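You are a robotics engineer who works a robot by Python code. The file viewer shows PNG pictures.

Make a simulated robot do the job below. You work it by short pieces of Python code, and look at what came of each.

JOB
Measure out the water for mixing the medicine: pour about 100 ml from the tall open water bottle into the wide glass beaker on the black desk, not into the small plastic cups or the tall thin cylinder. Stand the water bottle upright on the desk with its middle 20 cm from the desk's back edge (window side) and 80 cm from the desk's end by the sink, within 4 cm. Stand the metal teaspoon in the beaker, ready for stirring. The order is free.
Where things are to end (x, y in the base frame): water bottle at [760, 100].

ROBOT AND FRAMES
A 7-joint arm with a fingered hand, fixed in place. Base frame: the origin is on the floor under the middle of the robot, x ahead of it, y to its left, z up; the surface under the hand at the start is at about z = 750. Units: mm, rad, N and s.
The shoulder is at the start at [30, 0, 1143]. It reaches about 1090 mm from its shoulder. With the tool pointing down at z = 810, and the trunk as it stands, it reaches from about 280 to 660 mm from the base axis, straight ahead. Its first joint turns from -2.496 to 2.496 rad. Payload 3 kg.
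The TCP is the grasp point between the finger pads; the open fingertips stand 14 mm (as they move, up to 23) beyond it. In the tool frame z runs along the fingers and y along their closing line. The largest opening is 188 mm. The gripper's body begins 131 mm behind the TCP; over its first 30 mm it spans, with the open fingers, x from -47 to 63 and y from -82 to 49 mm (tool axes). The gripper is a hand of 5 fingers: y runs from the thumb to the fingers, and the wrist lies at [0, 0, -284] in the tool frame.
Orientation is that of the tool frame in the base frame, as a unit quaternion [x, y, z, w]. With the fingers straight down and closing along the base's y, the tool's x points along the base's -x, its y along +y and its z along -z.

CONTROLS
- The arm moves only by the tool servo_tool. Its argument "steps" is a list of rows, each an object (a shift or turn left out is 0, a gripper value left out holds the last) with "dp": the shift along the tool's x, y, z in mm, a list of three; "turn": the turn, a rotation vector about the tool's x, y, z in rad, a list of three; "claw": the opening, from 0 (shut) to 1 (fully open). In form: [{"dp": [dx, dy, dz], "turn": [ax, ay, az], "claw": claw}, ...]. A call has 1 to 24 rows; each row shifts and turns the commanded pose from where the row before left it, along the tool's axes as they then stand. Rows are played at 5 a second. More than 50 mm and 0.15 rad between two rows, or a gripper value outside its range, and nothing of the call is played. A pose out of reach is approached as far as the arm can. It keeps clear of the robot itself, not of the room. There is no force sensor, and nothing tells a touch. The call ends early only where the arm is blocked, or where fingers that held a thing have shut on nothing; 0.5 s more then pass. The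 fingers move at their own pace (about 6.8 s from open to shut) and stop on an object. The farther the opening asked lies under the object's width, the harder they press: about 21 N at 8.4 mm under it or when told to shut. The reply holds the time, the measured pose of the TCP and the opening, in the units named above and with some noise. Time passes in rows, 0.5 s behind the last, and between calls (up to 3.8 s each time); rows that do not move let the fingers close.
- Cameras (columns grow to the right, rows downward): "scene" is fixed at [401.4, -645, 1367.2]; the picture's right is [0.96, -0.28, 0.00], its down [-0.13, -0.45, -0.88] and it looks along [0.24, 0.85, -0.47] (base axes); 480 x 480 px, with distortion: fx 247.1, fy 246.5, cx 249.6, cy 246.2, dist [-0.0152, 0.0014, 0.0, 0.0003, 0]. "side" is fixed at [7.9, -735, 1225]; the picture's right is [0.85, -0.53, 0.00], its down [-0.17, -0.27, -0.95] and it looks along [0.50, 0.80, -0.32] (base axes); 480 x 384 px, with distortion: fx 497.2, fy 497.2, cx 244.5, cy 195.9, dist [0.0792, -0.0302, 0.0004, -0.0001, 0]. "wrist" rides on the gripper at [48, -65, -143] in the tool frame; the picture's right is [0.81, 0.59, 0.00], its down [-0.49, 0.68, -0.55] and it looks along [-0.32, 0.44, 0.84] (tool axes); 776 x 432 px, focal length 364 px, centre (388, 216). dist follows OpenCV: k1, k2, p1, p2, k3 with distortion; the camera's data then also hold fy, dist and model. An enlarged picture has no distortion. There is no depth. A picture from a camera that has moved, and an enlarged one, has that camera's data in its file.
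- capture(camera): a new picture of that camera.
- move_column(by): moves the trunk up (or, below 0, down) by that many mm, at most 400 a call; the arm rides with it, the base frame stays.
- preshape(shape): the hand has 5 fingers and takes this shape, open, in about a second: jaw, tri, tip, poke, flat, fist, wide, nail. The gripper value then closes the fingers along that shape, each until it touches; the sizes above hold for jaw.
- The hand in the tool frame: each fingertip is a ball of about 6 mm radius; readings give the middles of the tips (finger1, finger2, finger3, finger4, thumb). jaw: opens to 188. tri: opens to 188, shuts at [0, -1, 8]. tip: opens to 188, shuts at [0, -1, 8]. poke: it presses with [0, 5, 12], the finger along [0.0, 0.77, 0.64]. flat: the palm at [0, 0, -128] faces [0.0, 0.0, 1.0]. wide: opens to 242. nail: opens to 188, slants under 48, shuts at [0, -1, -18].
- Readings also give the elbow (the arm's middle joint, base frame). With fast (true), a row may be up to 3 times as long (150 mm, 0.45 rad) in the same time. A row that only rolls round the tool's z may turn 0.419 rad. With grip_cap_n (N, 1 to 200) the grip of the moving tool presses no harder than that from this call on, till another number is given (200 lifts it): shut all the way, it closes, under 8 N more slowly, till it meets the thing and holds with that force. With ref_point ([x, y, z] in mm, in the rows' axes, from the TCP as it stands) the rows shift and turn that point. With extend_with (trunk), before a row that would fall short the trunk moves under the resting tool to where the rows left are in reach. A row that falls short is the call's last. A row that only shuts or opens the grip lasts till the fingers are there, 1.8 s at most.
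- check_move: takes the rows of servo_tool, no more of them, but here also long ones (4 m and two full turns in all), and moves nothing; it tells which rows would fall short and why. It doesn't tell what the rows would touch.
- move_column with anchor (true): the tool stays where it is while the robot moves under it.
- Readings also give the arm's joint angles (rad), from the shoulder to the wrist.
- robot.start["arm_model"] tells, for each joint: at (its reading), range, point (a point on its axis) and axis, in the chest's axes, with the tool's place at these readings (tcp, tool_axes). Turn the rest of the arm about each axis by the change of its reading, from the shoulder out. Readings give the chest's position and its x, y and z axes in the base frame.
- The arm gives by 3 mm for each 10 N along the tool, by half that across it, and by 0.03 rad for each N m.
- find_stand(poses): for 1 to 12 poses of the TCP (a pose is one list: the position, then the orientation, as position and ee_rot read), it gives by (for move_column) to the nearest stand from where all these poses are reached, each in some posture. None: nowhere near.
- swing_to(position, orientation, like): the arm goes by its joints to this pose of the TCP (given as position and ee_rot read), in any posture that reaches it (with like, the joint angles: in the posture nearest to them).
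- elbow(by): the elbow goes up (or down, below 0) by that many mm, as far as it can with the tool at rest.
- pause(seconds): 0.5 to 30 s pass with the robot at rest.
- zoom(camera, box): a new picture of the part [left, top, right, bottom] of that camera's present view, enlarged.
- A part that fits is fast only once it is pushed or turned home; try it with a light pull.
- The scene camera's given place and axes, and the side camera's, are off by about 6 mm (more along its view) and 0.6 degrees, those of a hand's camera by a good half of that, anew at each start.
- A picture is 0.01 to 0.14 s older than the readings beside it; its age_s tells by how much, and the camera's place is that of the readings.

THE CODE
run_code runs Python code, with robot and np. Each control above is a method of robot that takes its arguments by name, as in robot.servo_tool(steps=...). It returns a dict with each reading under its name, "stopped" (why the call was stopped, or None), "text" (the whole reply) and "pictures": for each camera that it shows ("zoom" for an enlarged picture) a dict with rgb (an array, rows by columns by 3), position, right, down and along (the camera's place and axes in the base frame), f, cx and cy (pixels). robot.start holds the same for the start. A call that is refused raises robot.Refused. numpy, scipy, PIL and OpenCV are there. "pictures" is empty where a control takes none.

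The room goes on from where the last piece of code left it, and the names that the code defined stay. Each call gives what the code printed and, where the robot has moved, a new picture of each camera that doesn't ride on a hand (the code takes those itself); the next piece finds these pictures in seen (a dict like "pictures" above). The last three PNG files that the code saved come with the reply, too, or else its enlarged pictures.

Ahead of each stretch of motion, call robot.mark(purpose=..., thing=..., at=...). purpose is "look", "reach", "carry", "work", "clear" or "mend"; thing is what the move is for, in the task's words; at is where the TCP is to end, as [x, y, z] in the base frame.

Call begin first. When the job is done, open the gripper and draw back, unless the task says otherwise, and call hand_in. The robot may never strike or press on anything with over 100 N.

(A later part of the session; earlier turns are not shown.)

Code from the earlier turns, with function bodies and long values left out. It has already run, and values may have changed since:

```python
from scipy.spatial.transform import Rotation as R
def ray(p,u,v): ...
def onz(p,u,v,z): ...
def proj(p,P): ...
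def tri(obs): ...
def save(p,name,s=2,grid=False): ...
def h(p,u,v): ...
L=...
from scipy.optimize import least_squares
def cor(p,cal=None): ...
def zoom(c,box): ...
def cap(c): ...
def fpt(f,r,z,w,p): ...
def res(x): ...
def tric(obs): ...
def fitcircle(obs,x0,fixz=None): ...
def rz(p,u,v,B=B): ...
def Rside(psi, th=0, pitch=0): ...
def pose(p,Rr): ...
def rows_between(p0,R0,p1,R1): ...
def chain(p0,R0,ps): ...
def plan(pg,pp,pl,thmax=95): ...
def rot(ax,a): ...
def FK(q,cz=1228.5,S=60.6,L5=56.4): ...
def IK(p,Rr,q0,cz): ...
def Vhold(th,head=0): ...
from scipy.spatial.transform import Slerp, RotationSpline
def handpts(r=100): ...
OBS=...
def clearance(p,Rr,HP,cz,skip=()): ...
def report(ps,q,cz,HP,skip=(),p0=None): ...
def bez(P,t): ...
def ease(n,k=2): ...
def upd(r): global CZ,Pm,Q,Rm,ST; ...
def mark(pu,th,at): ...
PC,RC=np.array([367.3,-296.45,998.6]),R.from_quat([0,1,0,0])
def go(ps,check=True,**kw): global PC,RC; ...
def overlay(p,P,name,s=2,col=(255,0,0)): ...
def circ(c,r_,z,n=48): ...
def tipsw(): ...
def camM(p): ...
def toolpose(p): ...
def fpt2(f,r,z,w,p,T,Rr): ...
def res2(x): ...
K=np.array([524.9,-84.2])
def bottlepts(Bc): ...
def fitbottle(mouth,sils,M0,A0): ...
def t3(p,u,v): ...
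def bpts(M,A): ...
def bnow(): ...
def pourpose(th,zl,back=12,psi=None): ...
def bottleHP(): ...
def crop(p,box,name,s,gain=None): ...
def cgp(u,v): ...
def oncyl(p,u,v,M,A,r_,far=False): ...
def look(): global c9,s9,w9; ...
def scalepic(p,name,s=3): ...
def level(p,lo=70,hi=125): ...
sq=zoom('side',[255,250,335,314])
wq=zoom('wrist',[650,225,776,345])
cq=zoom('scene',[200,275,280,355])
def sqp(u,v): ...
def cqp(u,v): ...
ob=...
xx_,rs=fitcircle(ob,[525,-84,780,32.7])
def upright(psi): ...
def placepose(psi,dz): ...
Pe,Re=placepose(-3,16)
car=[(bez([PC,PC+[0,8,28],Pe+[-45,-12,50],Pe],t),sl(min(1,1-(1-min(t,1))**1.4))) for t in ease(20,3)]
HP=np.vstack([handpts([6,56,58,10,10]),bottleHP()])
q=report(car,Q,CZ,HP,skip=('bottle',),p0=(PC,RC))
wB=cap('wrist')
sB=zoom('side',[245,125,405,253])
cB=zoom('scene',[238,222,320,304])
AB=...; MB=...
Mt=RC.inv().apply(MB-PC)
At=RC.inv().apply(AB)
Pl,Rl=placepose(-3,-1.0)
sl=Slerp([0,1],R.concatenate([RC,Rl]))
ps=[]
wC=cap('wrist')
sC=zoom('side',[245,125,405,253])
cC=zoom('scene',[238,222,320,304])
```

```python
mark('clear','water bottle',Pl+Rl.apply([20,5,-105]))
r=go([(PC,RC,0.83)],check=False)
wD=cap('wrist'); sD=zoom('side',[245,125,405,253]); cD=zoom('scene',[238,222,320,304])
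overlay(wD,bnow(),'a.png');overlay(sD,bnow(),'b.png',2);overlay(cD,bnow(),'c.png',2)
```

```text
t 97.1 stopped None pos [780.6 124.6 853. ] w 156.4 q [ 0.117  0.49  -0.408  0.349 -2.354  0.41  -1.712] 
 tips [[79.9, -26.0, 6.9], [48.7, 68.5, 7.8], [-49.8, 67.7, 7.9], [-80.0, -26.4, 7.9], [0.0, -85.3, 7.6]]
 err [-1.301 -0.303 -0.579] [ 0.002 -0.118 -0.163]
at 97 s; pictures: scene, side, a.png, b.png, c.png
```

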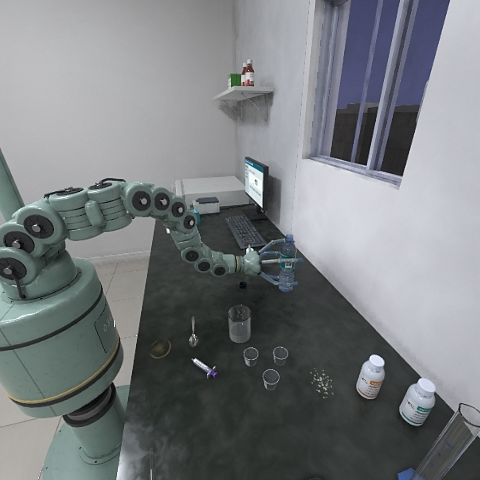

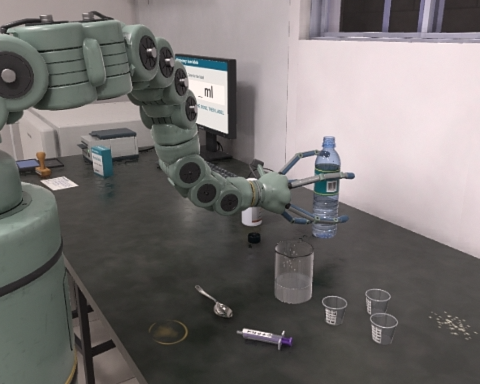

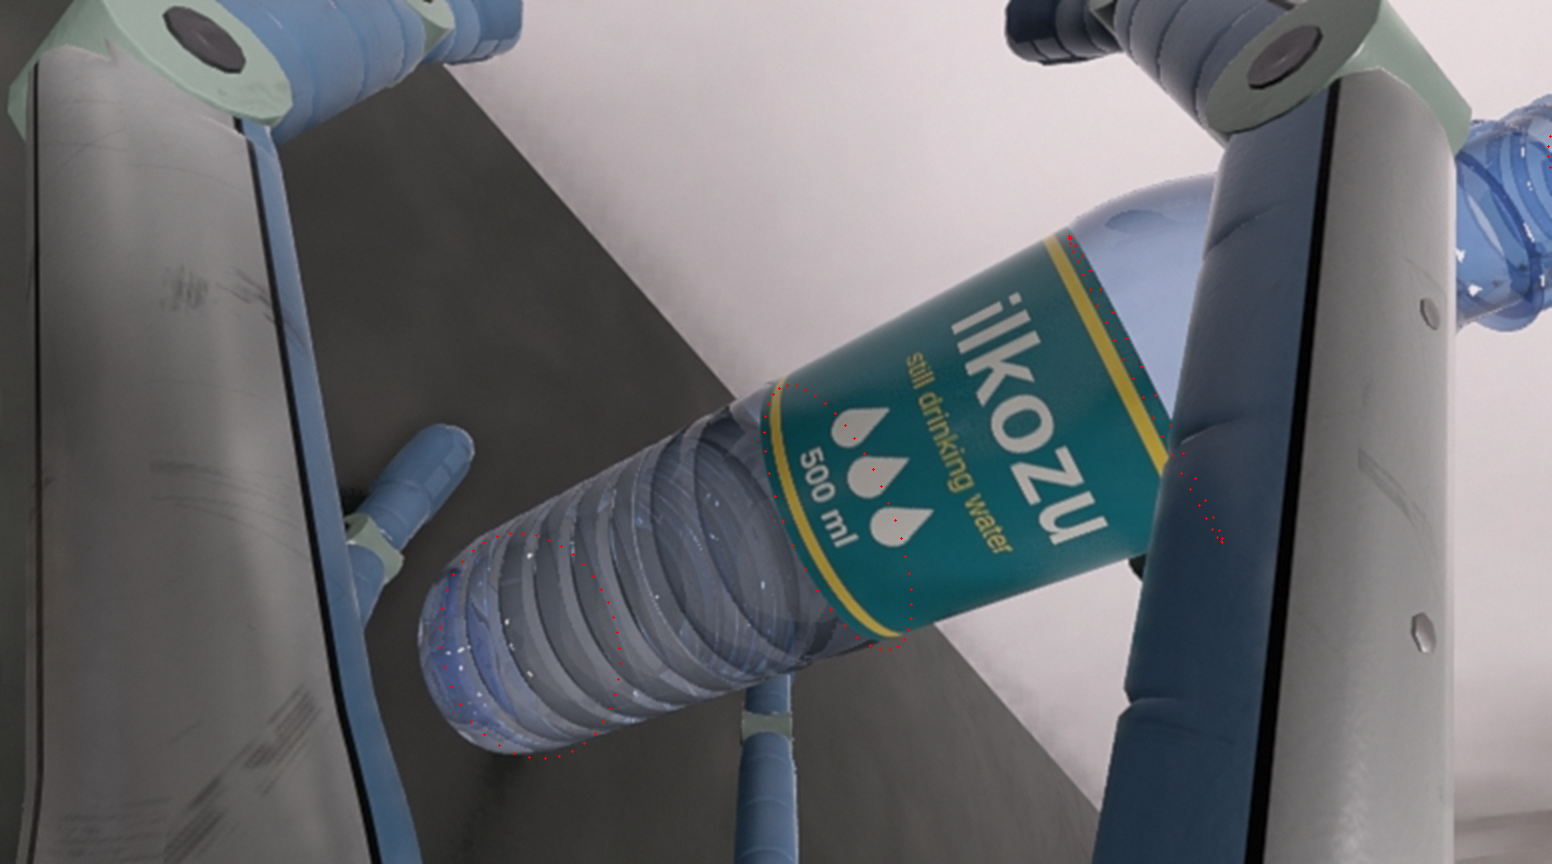

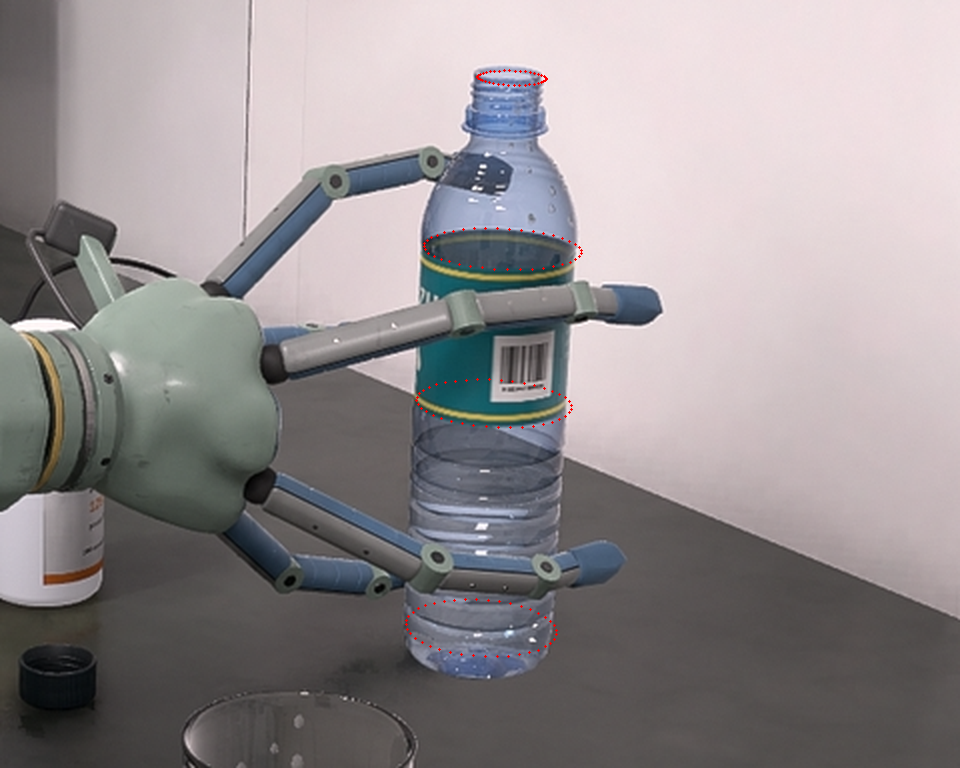

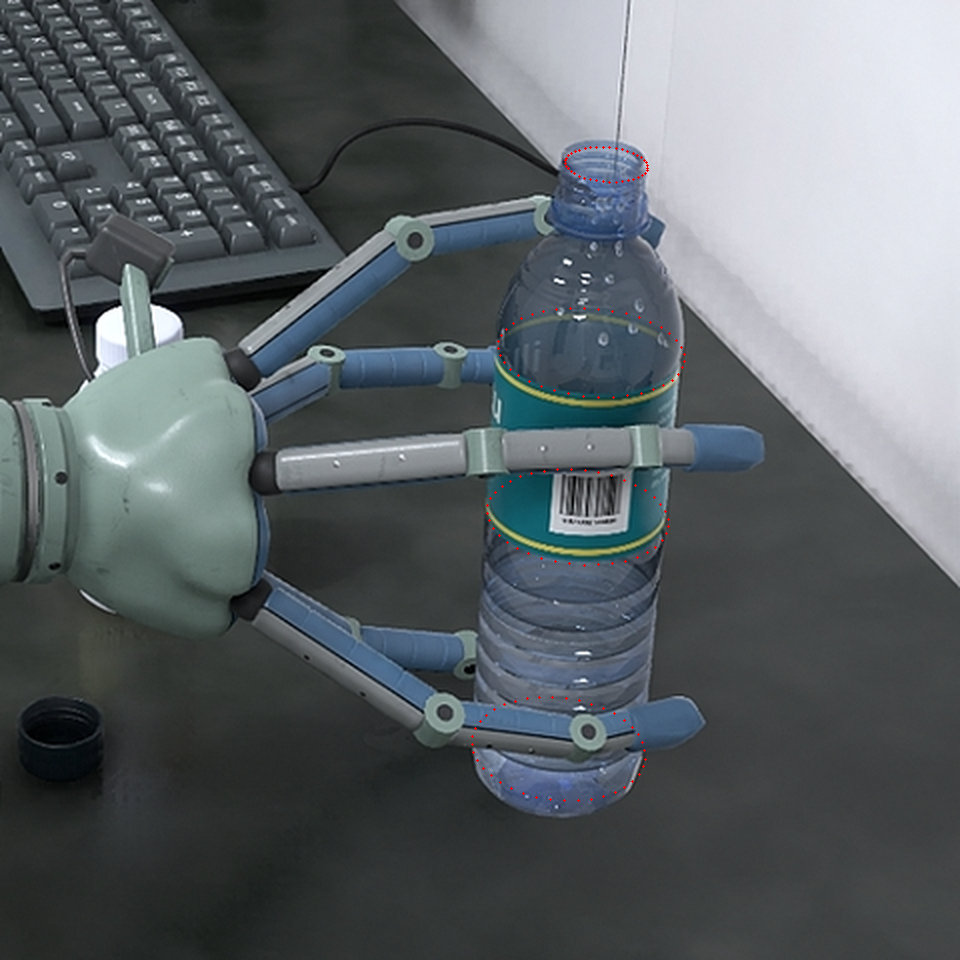

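```python
MD,AD=fitbottle([h(sD,509,75),h(cD,604,160)],[h(sD,421,260),h(sD,575,267),h(sD,414,398),h(sD,566,407),h(sD,405,610),h(sD,554,615),h(cD,497,360),h(cD,682,368),h(cD,486,510),h(cD,667,520),h(cD,473,735),h(wD,1046,237),h(wD,776,383),h(wD,1143,553),h(wD,896,636),h(wD,640,723),h(wD,540,508)],[759,100,986],[0,0,1])
OBS['bottle']=(MD[0],MD[1],30,987)
sS=zoom('side',[175,270,255,334]); cS=zoom('scene',[155,292,235,372])
save(sS,'a.png',3); crop(cS,[180,130,300,350],'b.png',6)
print(proj(cor(sS),[tric(L[n])[0] for n in ('spoon_end','spoon_neck','spoon_tip')])*3)
```

```text
mouth [759.573 102.8   986.027] axis [0.001 0.005 1.   ] tilt 0.31388062318174226 base [759.269 101.541 749.631] res [ 0.1 -0.2 -0.2 -0.2  0.2  0.2 -0.3 -0.8  0.  -0.9 -0.2 -0.6 -0.5  0.1
 -0.   0.  -0.5 -0.5 -0.7 -0.5 -0.5 -0.3 -0.5]
[[384.067 277.403]
 [761.425 589.363]
 [976.012 842.559]]
at 97 s; pictures: a.png, b.png
```

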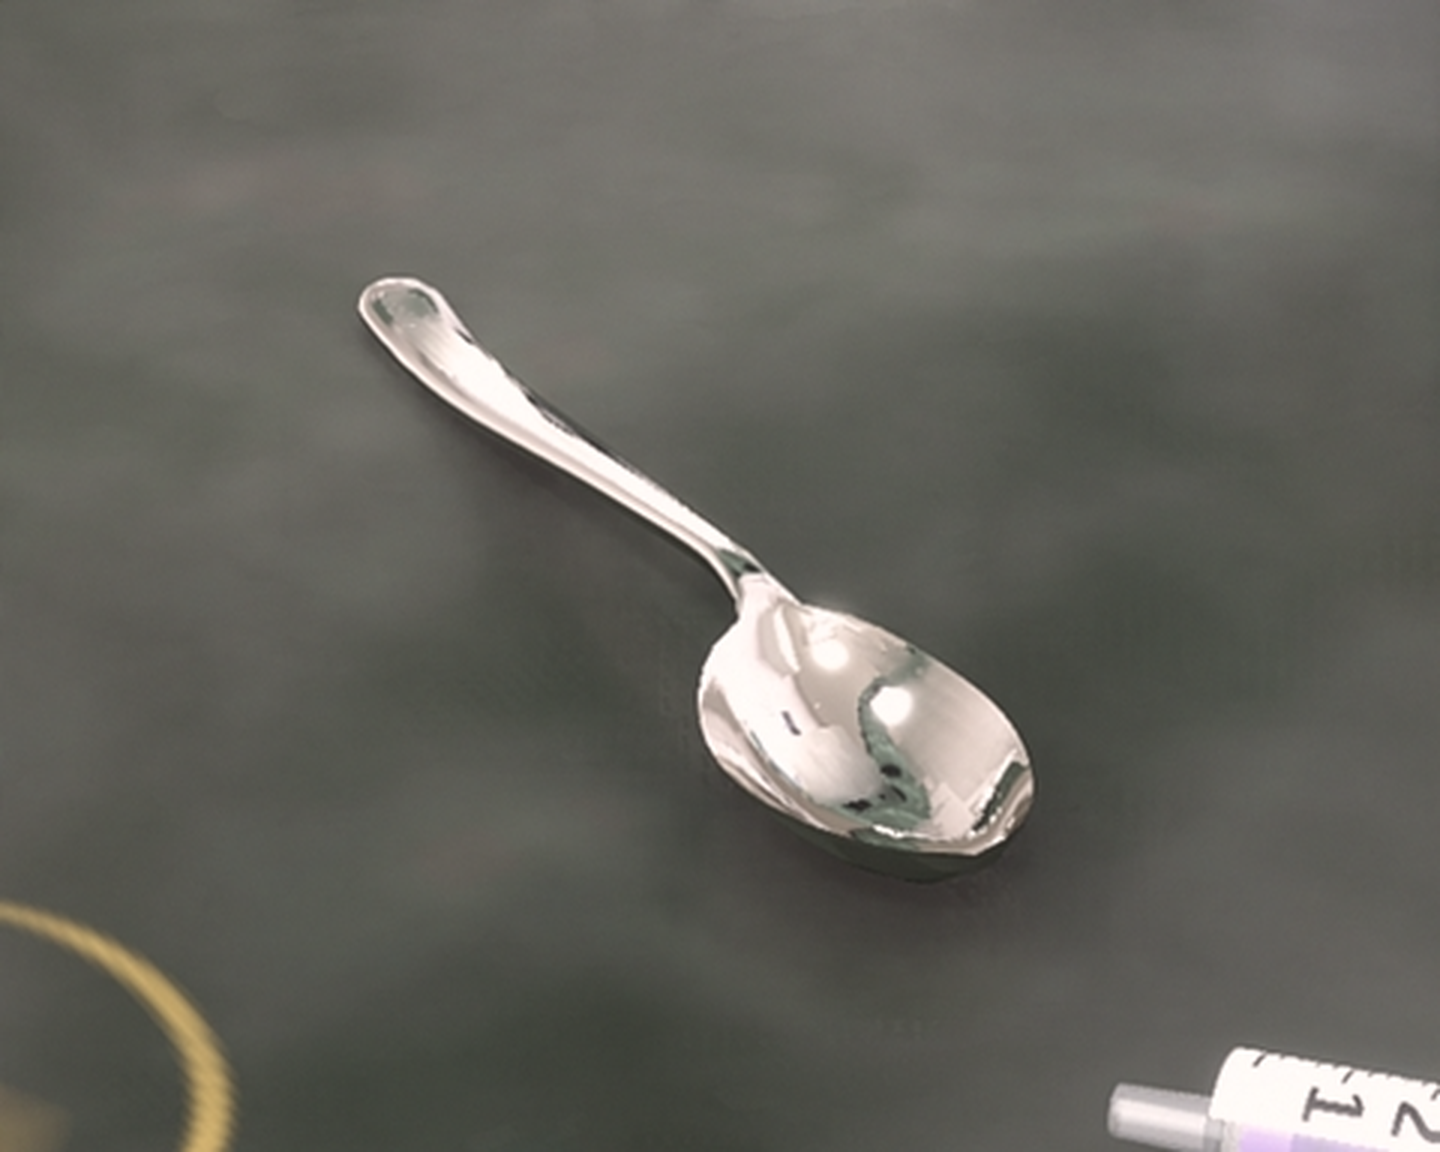

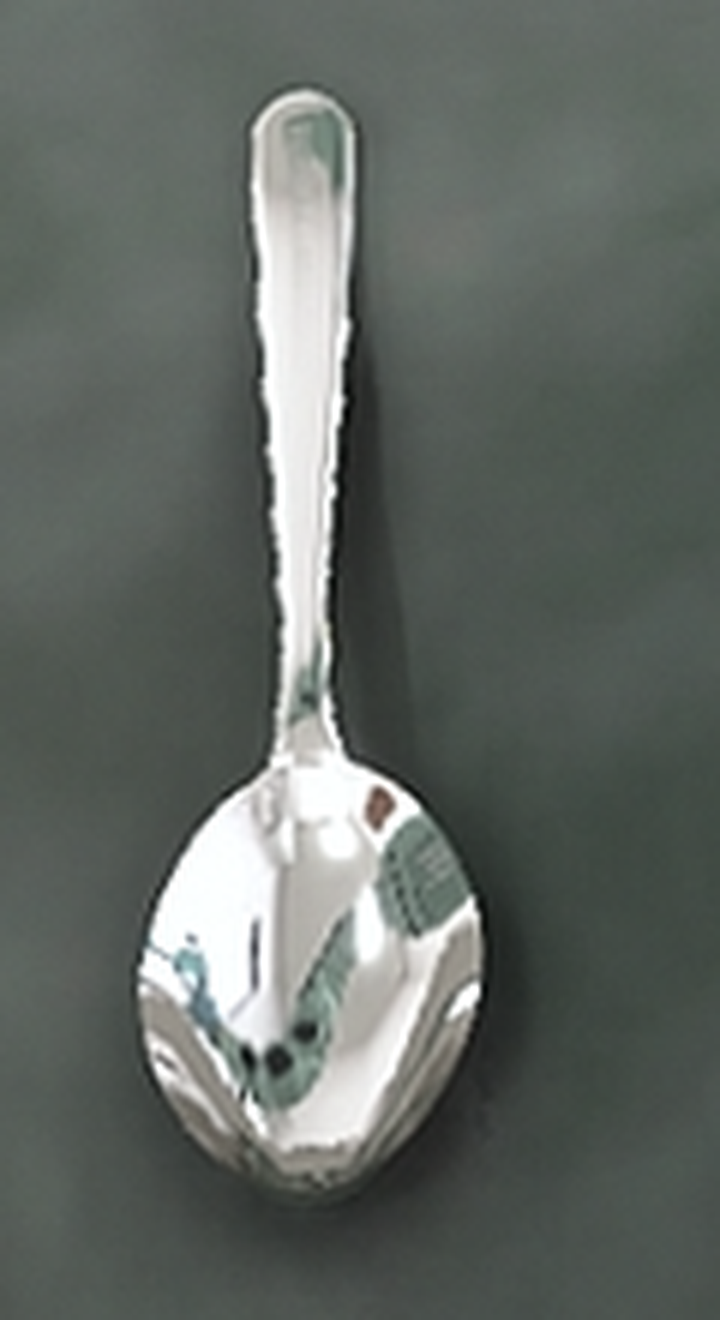

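```python
SE=tric(L['spoon_end'])[0]; SN=tric(L['spoon_neck'])[0]
su=np.r_[(SN-SE)[:2],0]; su/=np.linalg.norm(su); sn=np.cross([0,0,1],su); print(SE,su,sn)
def onsp(p,u,v):
    o,d=ray(cor(p),u,v); X=o+d*((SE-o)@sn)/(d@sn); return round((X-SE)@su,1),round(X[2]-750,1)
for u,v in [(388,280),(403,302),(432,342),(470,380),(520,415),(580,452),(640,490),(700,532),(735,562),(768,607),(1000,846)]: print(onsp(*t3(sS,u,v)))
for v,u0,u1,z in [(140,252,355,753),(230,255,352,753),(320,260,348,754),(420,267,340,757),(520,274,332,761),(620,280,328,764),(980,139,485,762)]:
    a=onz(cor(cS),180+u0/6,130+v/6,z);b=onz(cor(cS),180+u1/6,130+v/6,z); print(((a+b)/2-SE)@su,((a+b)/2-SE)@sn,(b-a)@sn)
```

```text
[386.808  37.625 752.745] [-0.06  -0.998  0.   ] [ 0.998 -0.06   0.   ]
(np.float64(1.1), np.float64(3.0))
(np.float64(5.1), np.float64(2.3))
(np.float64(12.7), np.float64(1.3))
(np.float64(22.7), np.float64(1.8))
(np.float64(35.6), np.float64(4.2))
(np.float64(50.8), np.float64(7.6))
(np.float64(65.5), np.float64(10.8))
(np.float64(79.8), np.float64(13.4))
(np.float64(87.9), np.float64(14.2))
(np.float64(95.4), np.float64(13.2))
(np.float64(145.3), np.float64(14.3))
6.98551998478899 0.08562087249995827 9.729020558547582
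19.180345480244405 -0.07737945480463285 9.047892734098365
32.137396756808926 -0.10066262592353427 8.09390433986156
48.0782350939738 -0.04850523630843387 6.590920792618336
64.56480975890571 0.1018847030882265 5.132721955870686
79.60111458454894 0.3002014576053989 4.171001379954957
118.54417201805488 0.2379238592720865 28.80169782718608
at 97 s; pictures: none, as the robot has not moved
```

```python
SG=SE+su*28; SG[2]=750
zt=np.array([0,0,-1.]); xt=-su; Rs=R.from_matrix(np.c_[xt,np.cross(zt,xt),zt])
Ph=SG+[0,0,35]
sl=Slerp([0,1],R.concatenate([RC,Rs])); print((RC.inv()*Rs).magnitude())
bk=RC.apply([0,0,-1]); bk[2]=0; bk/=np.linalg.norm(bk); ly=RC.apply([0,1,0])
Pmid=np.array([600,105,950.])
seg1=[]
for t in ease(12,2):
    t=min(t,1); seg1.append((bez([PC,PC+bk*50+ly*7+[0,0,6],PC+bk*120+ly*2+[0,0,50],Pmid],t),sl(0.22*max(0,(t-.4)/.6)**1.5)))
q=report(seg1,Q,CZ,handpts(84),p0=(PC,RC))
print(clearance(*seg1[-1],handpts([146,100,100,146,100]),CZ))
seg2=[(bez([Pmid,Pmid+[-90,-30,10],Ph+[20,10,110],Ph],min(t,1)),sl(min(1,.22+.78*t))) for t in ease(18,2)]
q=report(seg2,q,CZ,handpts([146,40,40,146,40]),p0=seg1[-1])
q=report([(SG-[0,0,12],Rs),(SG+[0,0,130],Rs)],q,CZ,handpts(10))
for psi in (20,50,80):
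    print(psi); Rr=Rside(psi,20,15); s_=Slerp([0,1],R.concatenate([Rs,Rr]))
    pp=[(bez([SG+[0,0,130],SG+[0,0,230],np.r_[K,985]],t),s_(t)) for t in (.25,.5,.75,1)]+[(np.r_[K,870],Rr)]
    report(pp,q,CZ,handpts(10))
    print(robot.check_move(steps=chain(PC,RC,seg1[2::3]+seg2[2::3]+[(SG-[0,0,12],Rs),(SG+[0,0,130],Rs)]+pp))['text'].split('\n')[0])
```

```text
2.0086163377565724
[776. 124. 854.] 6 0.00 [ 0.11  0.48 -0.42  0.36 -2.34  0.41 -1.69] 0.0 [('bottle', 4), ('desk', 15), ('med', 42)]
[764. 124. 857.] 13 0.00 [ 0.09  0.47 -0.43  0.38 -2.3   0.42 -1.64] 0.0 [('bottle', 6), ('desk', 17), ('med', 37)]
[748. 123. 862.] 17 0.00 [ 0.06  0.46 -0.45  0.4  -2.25  0.43 -1.57] 0.0 [('bottle', 8), ('desk', 22), ('med', 30)]
[731. 123. 869.] 18 0.00 [ 0.01  0.44 -0.47  0.43 -2.19  0.43 -1.49] 0.0 [('bottle', 11), ('med', 26), ('desk', 29)]
[713. 123. 877.] 19 0.00 [-0.05  0.43 -0.48  0.46 -2.14  0.43 -1.4 ] 0.0 [('bottle', 17), ('med', 28), ('desk', 37)]
[695. 122. 887.] 20 0.03 [-0.13  0.41 -0.49  0.49 -2.12  0.42 -1.3 ] 0.0 [('bottle', 28), ('med', 32), ('desk', 46)]
[677. 121. 897.] 21 0.05 [-0.2   0.38 -0.49  0.53 -2.15  0.41 -1.19] 0.0 [('med', 35), ('bottle', 41), ('cap', 56)]
[659. 119. 909.] 22 0.07 [-0.28  0.36 -0.49  0.58 -2.22  0.41 -1.08] 0.0 [('med', 38), ('bottle', 54), ('cap', 63)]
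[640. 116. 921.] 22 0.08 [-0.34  0.33 -0.49  0.62 -2.34  0.41 -0.98] 0.0 [('med', 48), ('bottle', 65), ('cap', 69)]
[622. 112. 934.] 23 0.09 [-0.35  0.28 -0.26  0.65 -2.68  0.46 -1.28] 6.7 [('med', 64), ('bottle', 76), ('cap', 80)]
[607. 108. 945.] 19 0.08 [-0.3   0.24 -0.19  0.65 -2.86  0.42 -1.45] 21.1 [('med', 80), ('bottle', 86), ('cap', 94)]
[600. 105. 950.] 9 0.04 [-0.3   0.22 -0.26  0.65 -2.86  0.39 -1.34] 27.6 [('med', 90), ('bottle', 92), ('cap', 102)]
[('desk', 53), ('cap', 62), ('med', 82)]
[593. 103. 951.] 7 0.04 [-0.31  0.22 -0.31  0.65 -2.86  0.37 -1.27] 33.3 [('desk', 55), ('cap', 72), ('bottle', 106)]
[580.  98. 951.] 14 0.08 [-0.34  0.2  -0.29  0.65 -2.86  0.33 -1.35] 46.3 [('desk', 58), ('cap', 93), ('bottle', 117)]
[563.  92. 950.] 18 0.10 [-0.13  0.12  0.43  0.65 -2.86  0.26 -3.  ] 50.0 [('desk', 62), ('beaker', 114), ('cap', 119)]
[546.  85. 948.] 18 0.10 [-0.07  0.11  0.38  0.65 -2.86  0.22 -3.  ] 44.0 [('desk', 64), ('beaker', 104), ('cap', 146)]
[530.  78. 943.] 19 0.10 [-0.02  0.1   0.33  0.65 -2.86  0.18 -3.  ] 39.1 [('desk', 66), ('beaker', 97), ('bottle', 162)]
[513.  71. 938.] 19 0.10 [ 0.01  0.09  0.28  0.65 -2.86  0.14 -3.  ] 35.2 [('desk', 67), ('beaker', 95), ('med', 167)]
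[497.  64. 931.] 19 0.10 [ 0.02  0.09  0.24  0.65 -2.86  0.11 -3.  ] 32.5 [('desk', 67), ('beaker', 97), ('med', 166)]
[481.  57. 922.] 19 0.10 [ 0.03  0.08  0.2   0.65 -2.86  0.08 -3.  ] 31.3 [('desk', 67), ('beaker', 91), ('med', 168)]
[466.  50. 912.] 19 0.10 [ 0.02  0.08  0.16  0.65 -2.86  0.06 -3.  ] 31.6 [('desk', 65), ('beaker', 84), ('med', 173)]
[452.  43. 901.] 19 0.10 [ 0.01  0.08  0.13  0.64 -2.86  0.04 -3.  ] 33.1 [('desk', 63), ('beaker', 77), ('med', 182)]
[439.  37. 889.] 19 0.10 [-0.01  0.09  0.09  0.63 -2.86  0.01 -3.  ] 35.0 [('desk', 60), ('beaker', 73), ('trunk', 179)]
[427.  31. 875.] 19 0.10 [-0.04  0.1   0.05  0.62 -2.86 -0.01 -3.  ] 37.1 [('desk', 56), ('beaker', 70), ('trunk', 169)]
[416.  25. 860.] 19 0.10 [-0.06  0.12  0.02  0.61 -2.86 -0.03 -3.  ] 39.1 [('desk', 51), ('beaker', 71), ('trunk', 160)]
[406.  20. 844.] 19 0.10 [-0.08  0.14 -0.01  0.6  -2.86 -0.04 -3.  ] 40.7 [('desk', 45), ('beaker', 75), ('trunk', 154)]
[398.  16. 827.] 20 0.10 [-0.11  0.16 -0.04  0.59 -2.86 -0.06 -3.  ] 41.8 [('desk', 38), ('beaker', 78), ('trunk', 149)]
[391.  13. 808.] 20 0.10 [-0.12  0.19 -0.08  0.57 -2.86 -0.08 -3.  ] 42.1 [('desk', 30), ('beaker', 71), ('trunk', 148)]
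[387.  10. 793.] 16 0.08 [-0.13  0.21 -0.1   0.56 -2.86 -0.09 -3.  ] 41.6 [('desk', 22), ('beaker', 66), ('trunk', 148)]
[385.  10. 785.] 8 0.04 [-0.14  0.23 -0.12  0.55 -2.86 -0.1  -3.  ] 41.1 [('desk', 18), ('beaker', 64), ('trunk', 149)]
[385.  10. 738.]  [-0.13  0.28 -0.11  0.54 -2.86 -0.06 -3.  ] 40.3 [('desk', -29), ('beaker', 72), ('trunk', 149)]
[385.  10. 880.] 142 0.00 [-0.12  0.14 -0.14  0.54 -2.86 -0.2  -3.  ] 42.6 [('desk', 113), ('beaker', 117), ('trunk', 161)]
20
[394.   4. 924.]  [ 0.08  0.06  0.03  0.58 -2.86 -0.16 -3.  ] 52.8 [('beaker', 124), ('desk', 154), ('trunk', 171)]
[420. -14. 956.] 45 0.48 [ 0.35  0.04  0.2   0.61 -2.86 -0.12 -3.  ] 66.6 [('beaker', 122), ('trunk', 183), ('desk', 185)]
[464. -43. 977.] 56 0.48 [ 0.58  0.06  0.37  0.62 -2.86 -0.08 -3.  ] 81.5 [('beaker', 117), ('trunk', 170), ('desk', 206)]
[525. -84. 985.] 74 0.48 [ 0.64  0.12  0.57  0.6  -2.86 -0.04 -3.  ] 98.6 [('beaker', 119), ('trunk', 137), ('c1', 174)]
[525. -84. 870.] 115 0.00 [ 0.45  0.2   0.58  0.54 -2.86 -0.05 -3.  ] 147.5 [('beaker', 6), ('c1', 77), ('desk', 87)]
would fall short: row 4, 5, 6, 7, 8, 9, 10, 11, 12, 13, 14, 15, 16, 17 (row 4: joint 4 at its end (1 is at the shoulder); short by 39.0 mm and 0.157 rad; another posture of the arm reaches the last pose; with extend_with the robot looks for a place from which the rows are in reach)
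50
[394.   4. 924.]  [ 0.06  0.09 -0.    0.54 -2.86 -0.22 -3.  ] 72.0 [('beaker', 125), ('desk', 154), ('trunk', 177)]
[420. -14. 956.] 45 0.40 [ 0.27  0.09  0.14  0.51 -2.86 -0.26 -3.  ] 95.2 [('beaker', 122), ('desk', 185), ('trunk', 201)]
[464. -43. 977.] 56 0.40 [ 0.39  0.14  0.31  0.45 -2.86 -0.32 -3.  ] 107.1 [('beaker', 116), ('c1', 198), ('desk', 206)]
[525. -84. 985.] 74 0.40 [ 0.07  0.25  0.63  0.25 -2.86 -0.49 -3.  ] 102.9 [('beaker', 119), ('c1', 163), ('c2', 189)]
[525. -84. 870.] 115 0.00 [ 0.02  0.3   0.63  0.26 -2.86 -0.44 -3.  ] 149.4 [('beaker', 6), ('c1', 50), ('desk', 87)]
would fall short: row 4, 5, 6, 7, 8, 9, 10, 11, 12, 13, 14, 15, 16, 17 (row 4: joint 4 at its end (1 is at the shoulder); short by 39.0 mm and 0.157 rad; another posture of the arm reaches the last pose; with extend_with the robot looks for a place from which the rows are in reach)
80
[394.   4. 924.]  [ 0.03  0.12 -0.03  0.49 -2.86 -0.28 -3.  ] 89.3 [('beaker', 125), ('desk', 155), ('trunk', 184)]
[420. -14. 956.] 45 0.34 [ 0.19  0.17  0.1   0.4  -2.86 -0.41 -3.  ] 122.4 [('beaker', 123), ('desk', 186), ('c1', 216)]
[464. -43. 977.] 56 0.34 [ 0.08  0.29  0.36  0.2  -2.86 -0.61 -3.  ] 132.9 [('beaker', 117), ('c1', 189), ('desk', 206)]
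[525. -84. 985.] 74 0.34 [ 1.46  0.58 -0.44 -0.01 -2.03 -0.65 -3.  ] 0.3 [('beaker', 119), ('c1', 161), ('c2', 171)]
[525. -84. 870.] 115 0.00 [ 1.37  0.65 -0.39 -0.03 -2.24 -0.64 -3.  ] 39.6 [('beaker', 6), ('c1', 47), ('c2', 72)]
would fall short: row 4, 5, 6, 7, 8, 9, 10, 11, 12, 13, 14, 15, 16, 17 (row 4: joint 4 at its end (1 is at the shoulder); short by 39.0 mm and 0.157 rad; another posture of the arm reaches the last pose; with extend_with the robot looks for a place from which the rows are in reach)
at 97 s; pictures: scene, side
```

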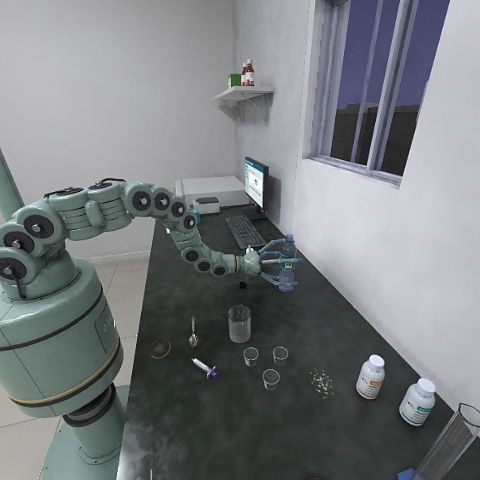

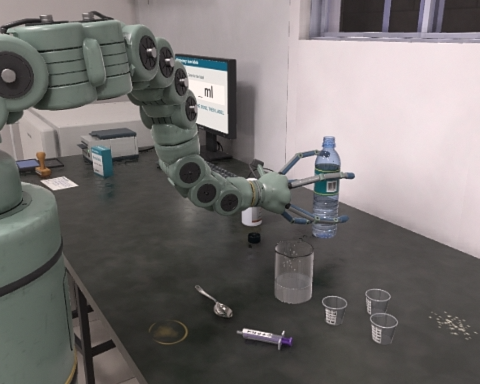

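```python
qh,e=IK(Ph,Rs,np.array([0,.25,0,.55,0,.1,0]),CZ); print(qh,e)
Pr=PC+bk*82+ly*5+[0,0,28]; qr,e=IK(Pr,RC,Q,CZ); print(qr,e)
def fkp(q):
    a,M,_=FK(q,CZ); return a,R.from_matrix(M)
for t in np.linspace(0,1,11):
    q=qr+(qh-qr)*t; a,b=fkp(q); print(a.round(),b.apply([0,0,1]),b.apply([1,0,0]),clearance(a,b,handpts(84),CZ))
q=report([(SG-[0,0,12],Rs),(SG+[0,0,130],Rs)],qh,CZ,handpts(10))
for psi in (20,50,80):
    print(psi); Rr=Rside(psi,20,15); s_=Slerp([0,1],R.concatenate([Rs,Rr]))
    pp=[(bez([SG+[0,0,130],SG+[0,0,230],np.r_[K,985]],t),s_(t)) for t in (.125,.25,.375,.5,.625,.75,.875,1)]+[(np.r_[K,870],Rr)]
    report(pp,q,CZ,handpts(10))
```

```text
[-0.025  0.221 -0.007  0.557  0.042  0.084  0.053] 0.010215227371598176
[-0.121  0.42  -0.472  0.476 -2.115  0.436 -1.34 ] 0.06545539022713444
[700. 124. 882.] [ 0.992 -0.053 -0.117] [0.118 0.018 0.993] [('bottle', 26), ('med', 28), ('desk', 42)]
[688.  -3. 897.] [ 0.919 -0.369 -0.139] [ 0.062 -0.211  0.975] [('bottle', 7), ('beaker', 50), ('desk', 63)]
[ 641. -109.  901.] [ 0.755 -0.628 -0.191] [-0.115 -0.413  0.904] [('beaker', -5), ('c2', 56), ('desk', 70)]
[ 571. -183.  892.] [ 0.532 -0.799 -0.281] [-0.377 -0.52   0.766] [('beaker', -2), ('c1', 13), ('c2', 46)]
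[ 493. -221.  872.] [ 0.292 -0.867 -0.403] [-0.661 -0.488  0.571] [('c1', 17), ('beaker', 23), ('desk', 33)]
[ 421. -223.  844.] [ 0.075 -0.834 -0.546] [-0.888 -0.305  0.344] [('desk', 12), ('c1', 34), ('beaker', 42)]
[ 367. -194.  815.] [-0.087 -0.716 -0.693] [-0.992 -0.     0.126] [('desk', -4), ('c1', 59), ('beaker', 69)]
[ 337. -146.  790.] [-0.174 -0.54  -0.823] [-0.931  0.362 -0.04 ] [('desk', -16), ('beaker', 71), ('c1', 97)]
[332. -88. 776.] [-0.18  -0.341 -0.923] [-0.705  0.699 -0.121] [('desk', -22), ('beaker', 66), ('trunk', 102)]
[351. -33. 774.] [-0.115 -0.152 -0.982] [-0.352  0.93  -0.103] [('desk', -9), ('beaker', 54), ('trunk', 110)]
[385.  10. 785.] [-0.  0. -1.] [0.06  0.998 0.   ] [('desk', 18), ('beaker', 41), ('c1', 138)]
[385.  10. 738.]  [-0.03  0.27 -0.    0.55  0.04  0.04  0.05] 0.0 [('desk', -29), ('beaker', 72), ('trunk', 149)]
[385.  10. 880.] 142 0.00 [-0.02  0.13 -0.01  0.54  0.03  0.19  0.06] 0.0 [('desk', 113), ('beaker', 117), ('trunk', 161)]
20
[387.   8. 904.]  [0.12 0.1  0.07 0.57 0.06 0.17 0.  ] 0.0 [('beaker', 122), ('desk', 135), ('trunk', 167)]
[394.   4. 924.] 22 0.24 [ 0.28  0.08  0.16  0.59  0.09  0.15 -0.06] 0.0 [('beaker', 124), ('desk', 154), ('trunk', 171)]
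[405.  -4. 942.] 22 0.24 [ 0.46  0.07  0.25  0.61  0.1   0.13 -0.14] 0.0 [('beaker', 124), ('desk', 171), ('trunk', 179)]
[420. -14. 956.] 24 0.24 [ 0.64  0.09  0.35  0.63  0.11  0.11 -0.22] 0.0 [('beaker', 122), ('trunk', 183), ('desk', 185)]
[440. -27. 968.] 26 0.24 [ 0.79  0.12  0.44  0.65  0.15  0.09 -0.33] 0.3 [('beaker', 119), ('trunk', 182), ('desk', 197)]
[464. -43. 977.] 30 0.24 [ 0.87  0.15  0.24  0.65  1.32  0.2  -1.26] 3.7 [('beaker', 117), ('trunk', 170), ('desk', 206)]
[492. -62. 982.] 35 0.24 [ 0.9   0.19  0.13  0.65  1.64  0.32 -1.38] 6.6 [('beaker', 118), ('trunk', 150), ('c1', 195)]
[525. -84. 985.] 40 0.24 [ 0.89  0.24  0.17  0.65  1.76  0.36 -1.47] 6.6 [('beaker', 119), ('trunk', 137), ('c1', 174)]
[525. -84. 870.] 115 0.00 [ 0.86  0.39  0.18  0.6   1.78  0.41 -1.72] 0.0 [('beaker', 6), ('c1', 77), ('desk', 87)]
50
[387.   8. 904.]  [ 0.11  0.11  0.08  0.55  0.05  0.2  -0.04] 0.0 [('beaker', 122), ('desk', 135), ('trunk', 171)]
[394.   4. 924.] 22 0.20 [ 0.26  0.1   0.16  0.55  0.07  0.22 -0.13] 0.0 [('beaker', 125), ('desk', 154), ('trunk', 177)]
[405.  -4. 942.] 22 0.20 [ 0.38  0.11  0.23  0.54  0.09  0.24 -0.22] 0.0 [('beaker', 125), ('desk', 171), ('trunk', 187)]
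[420. -14. 956.] 24 0.20 [ 0.48  0.13  0.3   0.52  0.13  0.26 -0.29] 0.0 [('beaker', 122), ('desk', 185), ('trunk', 201)]
[440. -27. 968.] 26 0.20 [ 0.54  0.16  0.37  0.5   0.18  0.29 -0.36] 0.0 [('beaker', 119), ('desk', 197), ('c1', 213)]
[464. -43. 977.] 30 0.20 [ 0.57  0.2   0.43  0.48  0.26  0.32 -0.42] 0.0 [('beaker', 116), ('c1', 198), ('desk', 206)]
[492. -62. 982.] 35 0.20 [ 0.55  0.24  0.47  0.44  0.38  0.35 -0.48] 0.0 [('beaker', 118), ('c1', 180), ('desk', 212)]
[525. -84. 985.] 40 0.20 [ 0.51  0.29  0.5   0.41  0.55  0.4  -0.53] 0.0 [('beaker', 119), ('c1', 163), ('c2', 189)]
[525. -84. 870.] 115 0.00 [ 0.42  0.41  0.49  0.36  0.74  0.44 -0.79] 0.1 [('beaker', 6), ('c1', 50), ('desk', 87)]
80
[387.   8. 904.]  [ 0.1   0.12  0.07  0.53  0.04  0.23 -0.07] 0.0 [('beaker', 122), ('desk', 135), ('trunk', 175)]
[394.   4. 924.] 22 0.17 [ 0.21  0.13  0.15  0.5   0.05  0.28 -0.19] 0.0 [('beaker', 125), ('desk', 155), ('trunk', 184)]
[405.  -4. 942.] 22 0.17 [ 0.29  0.15  0.21  0.47  0.09  0.33 -0.29] 0.0 [('beaker', 125), ('desk', 171), ('trunk', 198)]
[420. -14. 956.] 24 0.17 [ 0.34  0.19  0.26  0.42  0.15  0.39 -0.37] 0.0 [('beaker', 123), ('desk', 186), ('c1', 216)]
[440. -27. 968.] 26 0.17 [ 0.37  0.24  0.29  0.37  0.24  0.46 -0.44] 0.0 [('beaker', 119), ('desk', 197), ('c1', 204)]
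[464. -43. 977.] 30 0.17 [ 0.39  0.3   0.29  0.3   0.38  0.54 -0.48] 0.0 [('beaker', 117), ('c1', 189), ('desk', 206)]
[492. -62. 982.] 35 0.17 [ 0.44  0.37  0.27  0.24  0.59  0.62 -0.46] 0.1 [('beaker', 118), ('c1', 175), ('c2', 196)]
[525. -84. 985.] 40 0.17 [ 0.56  0.45  0.19  0.16  0.87  0.68 -0.35] 0.1 [('beaker', 119), ('c1', 161), ('c2', 171)]
[525. -84. 870.] 115 0.00 [ 0.59  0.55  0.15  0.11  0.95  0.67 -0.44] 0.1 [('beaker', 6), ('c1', 47), ('c2', 72)]
at 97 s; pictures: none, as the robot has not moved
```

```python
import time
def mind(p,M,HP):
    W=HP[:,:3]@M.T+p; o=[]
    for n,(x_,y_,r_,zt_) in list(OBS.items())[:5]+[('trunk',(0,0,152,CZ-110))]:
        dr=np.hypot(W[:,0]-x_,W[:,1]-y_)-r_; dz=W[:,2]-zt_
        o.append((np.where((dr>0)&(dz>0),np.hypot(dr,dz),np.maximum(dr,dz))-HP[:,3]).min())
    o.append((W[:,2]-HP[:,3]-751).min()); return np.array(o)
Ph=SG+[0,0,60]; qh,e=IK(Ph,Rs,qh,CZ)
HP84=handpts(84); ts=np.linspace(0,1,17); wj=np.array([1,3,2,4,.7,3,.7])
def curve(x,t): return bez([qr]+list(x.reshape(3,7))+[qh],t)
def cost(x):
    qs=np.array([curve(x,t) for t in ts]); F=[FK(q,CZ)[:2] for q in qs]; P=np.array([f[0] for f in F]); Ms=np.array([f[1] for f in F])
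    r=[(np.diff(qs,axis=0)*wj*60).ravel(),np.diff(P,axis=0).ravel(),60*np.diff(Ms,axis=0).ravel(),2*np.diff(P,2,axis=0).ravel()]
    r+=[4*np.maximum(0,min(55,24+150*t,35+150*(1-t))-mind(a,b,HP84)) for t,(a,b) in zip(ts,F)]
    r+=[2000*np.maximum(0,qs[:,3]-.6),2000*np.maximum(0,.11-qs[:,5]),2000*np.maximum(0,np.abs(qs[:,2])-.56)]
    r.append(2*((P[1]-P[0])-np.array([-24,-2,14])))
    return np.concatenate(r)
t0=time.time(); so=least_squares(cost,np.concatenate([qr+(qh-qr)*t for t in (.25,.5,.75)]),max_nfev=40); print(time.time()-t0,so.cost)
ret=[(bez([PC,PC+bk*35+ly*6+[0,0,3],Pr],t),RC) for t in (.1,.35,.67,1)]
tt=np.r_[np.arange(1,19),18.65,19]/19
reach=ret+[fkp(curve(so.x,t)) for t in tt]
q=report(reach,Q,CZ,HP84,p0=(PC,RC))
print(len(reach),robot.check_move(steps=chain(PC,RC,reach))['text'])
print(clearance(Ph,Rs,handpts([146,100,100,146,100]),CZ))
```

```text
2.2326366901397705 10563.63956898544
[775. 124. 854.] 7 0.00 [ 0.11  0.48 -0.42  0.36 -2.34  0.41 -1.69] 0.0 [('bottle', 4), ('desk', 15), ('med', 42)]
[756. 123. 858.] 19 0.00 [ 0.08  0.47 -0.44  0.39 -2.28  0.42 -1.61] 0.0 [('bottle', 6), ('desk', 19), ('med', 34)]
[729. 123. 868.] 28 0.00 [ 0.01  0.44 -0.47  0.43 -2.19  0.43 -1.48] 0.0 [('bottle', 10), ('med', 26), ('desk', 28)]
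[700. 124. 882.] 33 0.00 [-0.11  0.42 -0.49  0.47 -2.1   0.43 -1.34] 0.0 [('bottle', 26), ('med', 28), ('desk', 42)]
[678. 122. 888.] 22 0.22 [-0.25  0.41 -0.46  0.48 -1.92  0.41 -1.19] 0.0 [('bottle', 30), ('med', 42), ('cap', 53)]
[657. 118. 894.] 22 0.20 [-0.36  0.4  -0.43  0.49 -1.78  0.39 -1.06] 0.0 [('bottle', 45), ('med', 55), ('cap', 64)]
[637. 113. 897.] 21 0.20 [-0.45  0.38 -0.4   0.49 -1.66  0.36 -0.96] 0.0 [('med', 52), ('desk', 63), ('bottle', 68)]
[618. 108. 898.] 20 0.19 [-0.52  0.37 -0.37  0.5  -1.57  0.34 -0.87] 0.0 [('med', 53), ('desk', 60), ('cap', 66)]
[599. 104. 897.] 19 0.20 [-0.58  0.34 -0.34  0.5  -1.5   0.31 -0.79] 0.0 [('med', 56), ('desk', 57), ('cap', 58)]
[581. 100. 894.] 19 0.20 [-0.61  0.32 -0.3   0.51 -1.43  0.28 -0.71] 0.0 [('desk', 55), ('cap', 55), ('med', 62)]
[563.  96. 890.] 19 0.21 [-0.63  0.3  -0.27  0.51 -1.36  0.26 -0.63] 0.0 [('desk', 55), ('cap', 58), ('med', 71)]
[545.  93. 886.] 19 0.22 [-0.64  0.28 -0.24  0.52 -1.3   0.23 -0.56] 0.0 [('desk', 57), ('cap', 64), ('med', 85)]
[526.  89. 882.] 19 0.24 [-0.64  0.26 -0.2   0.52 -1.23  0.21 -0.48] 0.0 [('desk', 62), ('cap', 73), ('beaker', 76)]
[507.  85. 877.] 20 0.25 [-0.63  0.24 -0.17  0.53 -1.15  0.2  -0.4 ] 0.0 [('desk', 60), ('beaker', 76), ('cap', 82)]
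[488.  81. 873.] 20 0.26 [-0.61  0.22 -0.14  0.53 -1.06  0.18 -0.3 ] 0.0 [('desk', 56), ('beaker', 89), ('cap', 90)]
[470.  76. 868.] 19 0.28 [-0.58  0.21 -0.11  0.54 -0.98  0.17 -0.2 ] 0.0 [('desk', 55), ('beaker', 73), ('cap', 97)]
[453.  71. 863.] 19 0.29 [-0.54  0.19 -0.08  0.54 -0.89  0.16 -0.09] 0.0 [('desk', 56), ('beaker', 74), ('cap', 104)]
[437.  65. 857.] 18 0.29 [-0.48  0.18 -0.05  0.55 -0.79  0.16  0.02] 0.0 [('desk', 59), ('beaker', 70), ('cap', 112)]
[423.  58. 850.] 17 0.30 [-0.42  0.18 -0.03  0.55 -0.7   0.15  0.13] 0.0 [('beaker', 54), ('desk', 61), ('cap', 125)]
[411.  49. 842.] 17 0.29 [-0.35  0.18 -0.01  0.55 -0.61  0.14  0.24] 0.0 [('desk', 56), ('beaker', 58), ('trunk', 138)]
[401.  39. 833.] 17 0.28 [-0.26  0.18  0.02  0.56 -0.53  0.13  0.33] 0.0 [('desk', 52), ('beaker', 68), ('trunk', 139)]
[392.  26. 822.] 19 0.26 [-0.16  0.18  0.05  0.56 -0.47  0.12  0.39] 0.0 [('beaker', 47), ('desk', 48), ('trunk', 144)]
[388.  16. 814.] 14 0.15 [-0.09  0.19  0.07  0.56 -0.44  0.12  0.42] 0.0 [('beaker', 42), ('desk', 45), ('trunk', 144)]
[385.  10. 810.] 8 0.08 [-0.05  0.2   0.09  0.56 -0.42  0.12  0.42] 0.0 [('beaker', 41), ('desk', 43), ('c1', 139)]
24 every row is in reach
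fingertips at the last pose, as now bent (base frame): [[364.0, 91.0, 803.0], [456.0, 54.0, 802.0], [449.0, -45.0, 803.0], [354.0, -69.0, 802.0], [300.0, 15.0, 803.0]]
[('beaker', 26), ('desk', 43), ('c1', 124)]
at 97 s; pictures: scene, side
```

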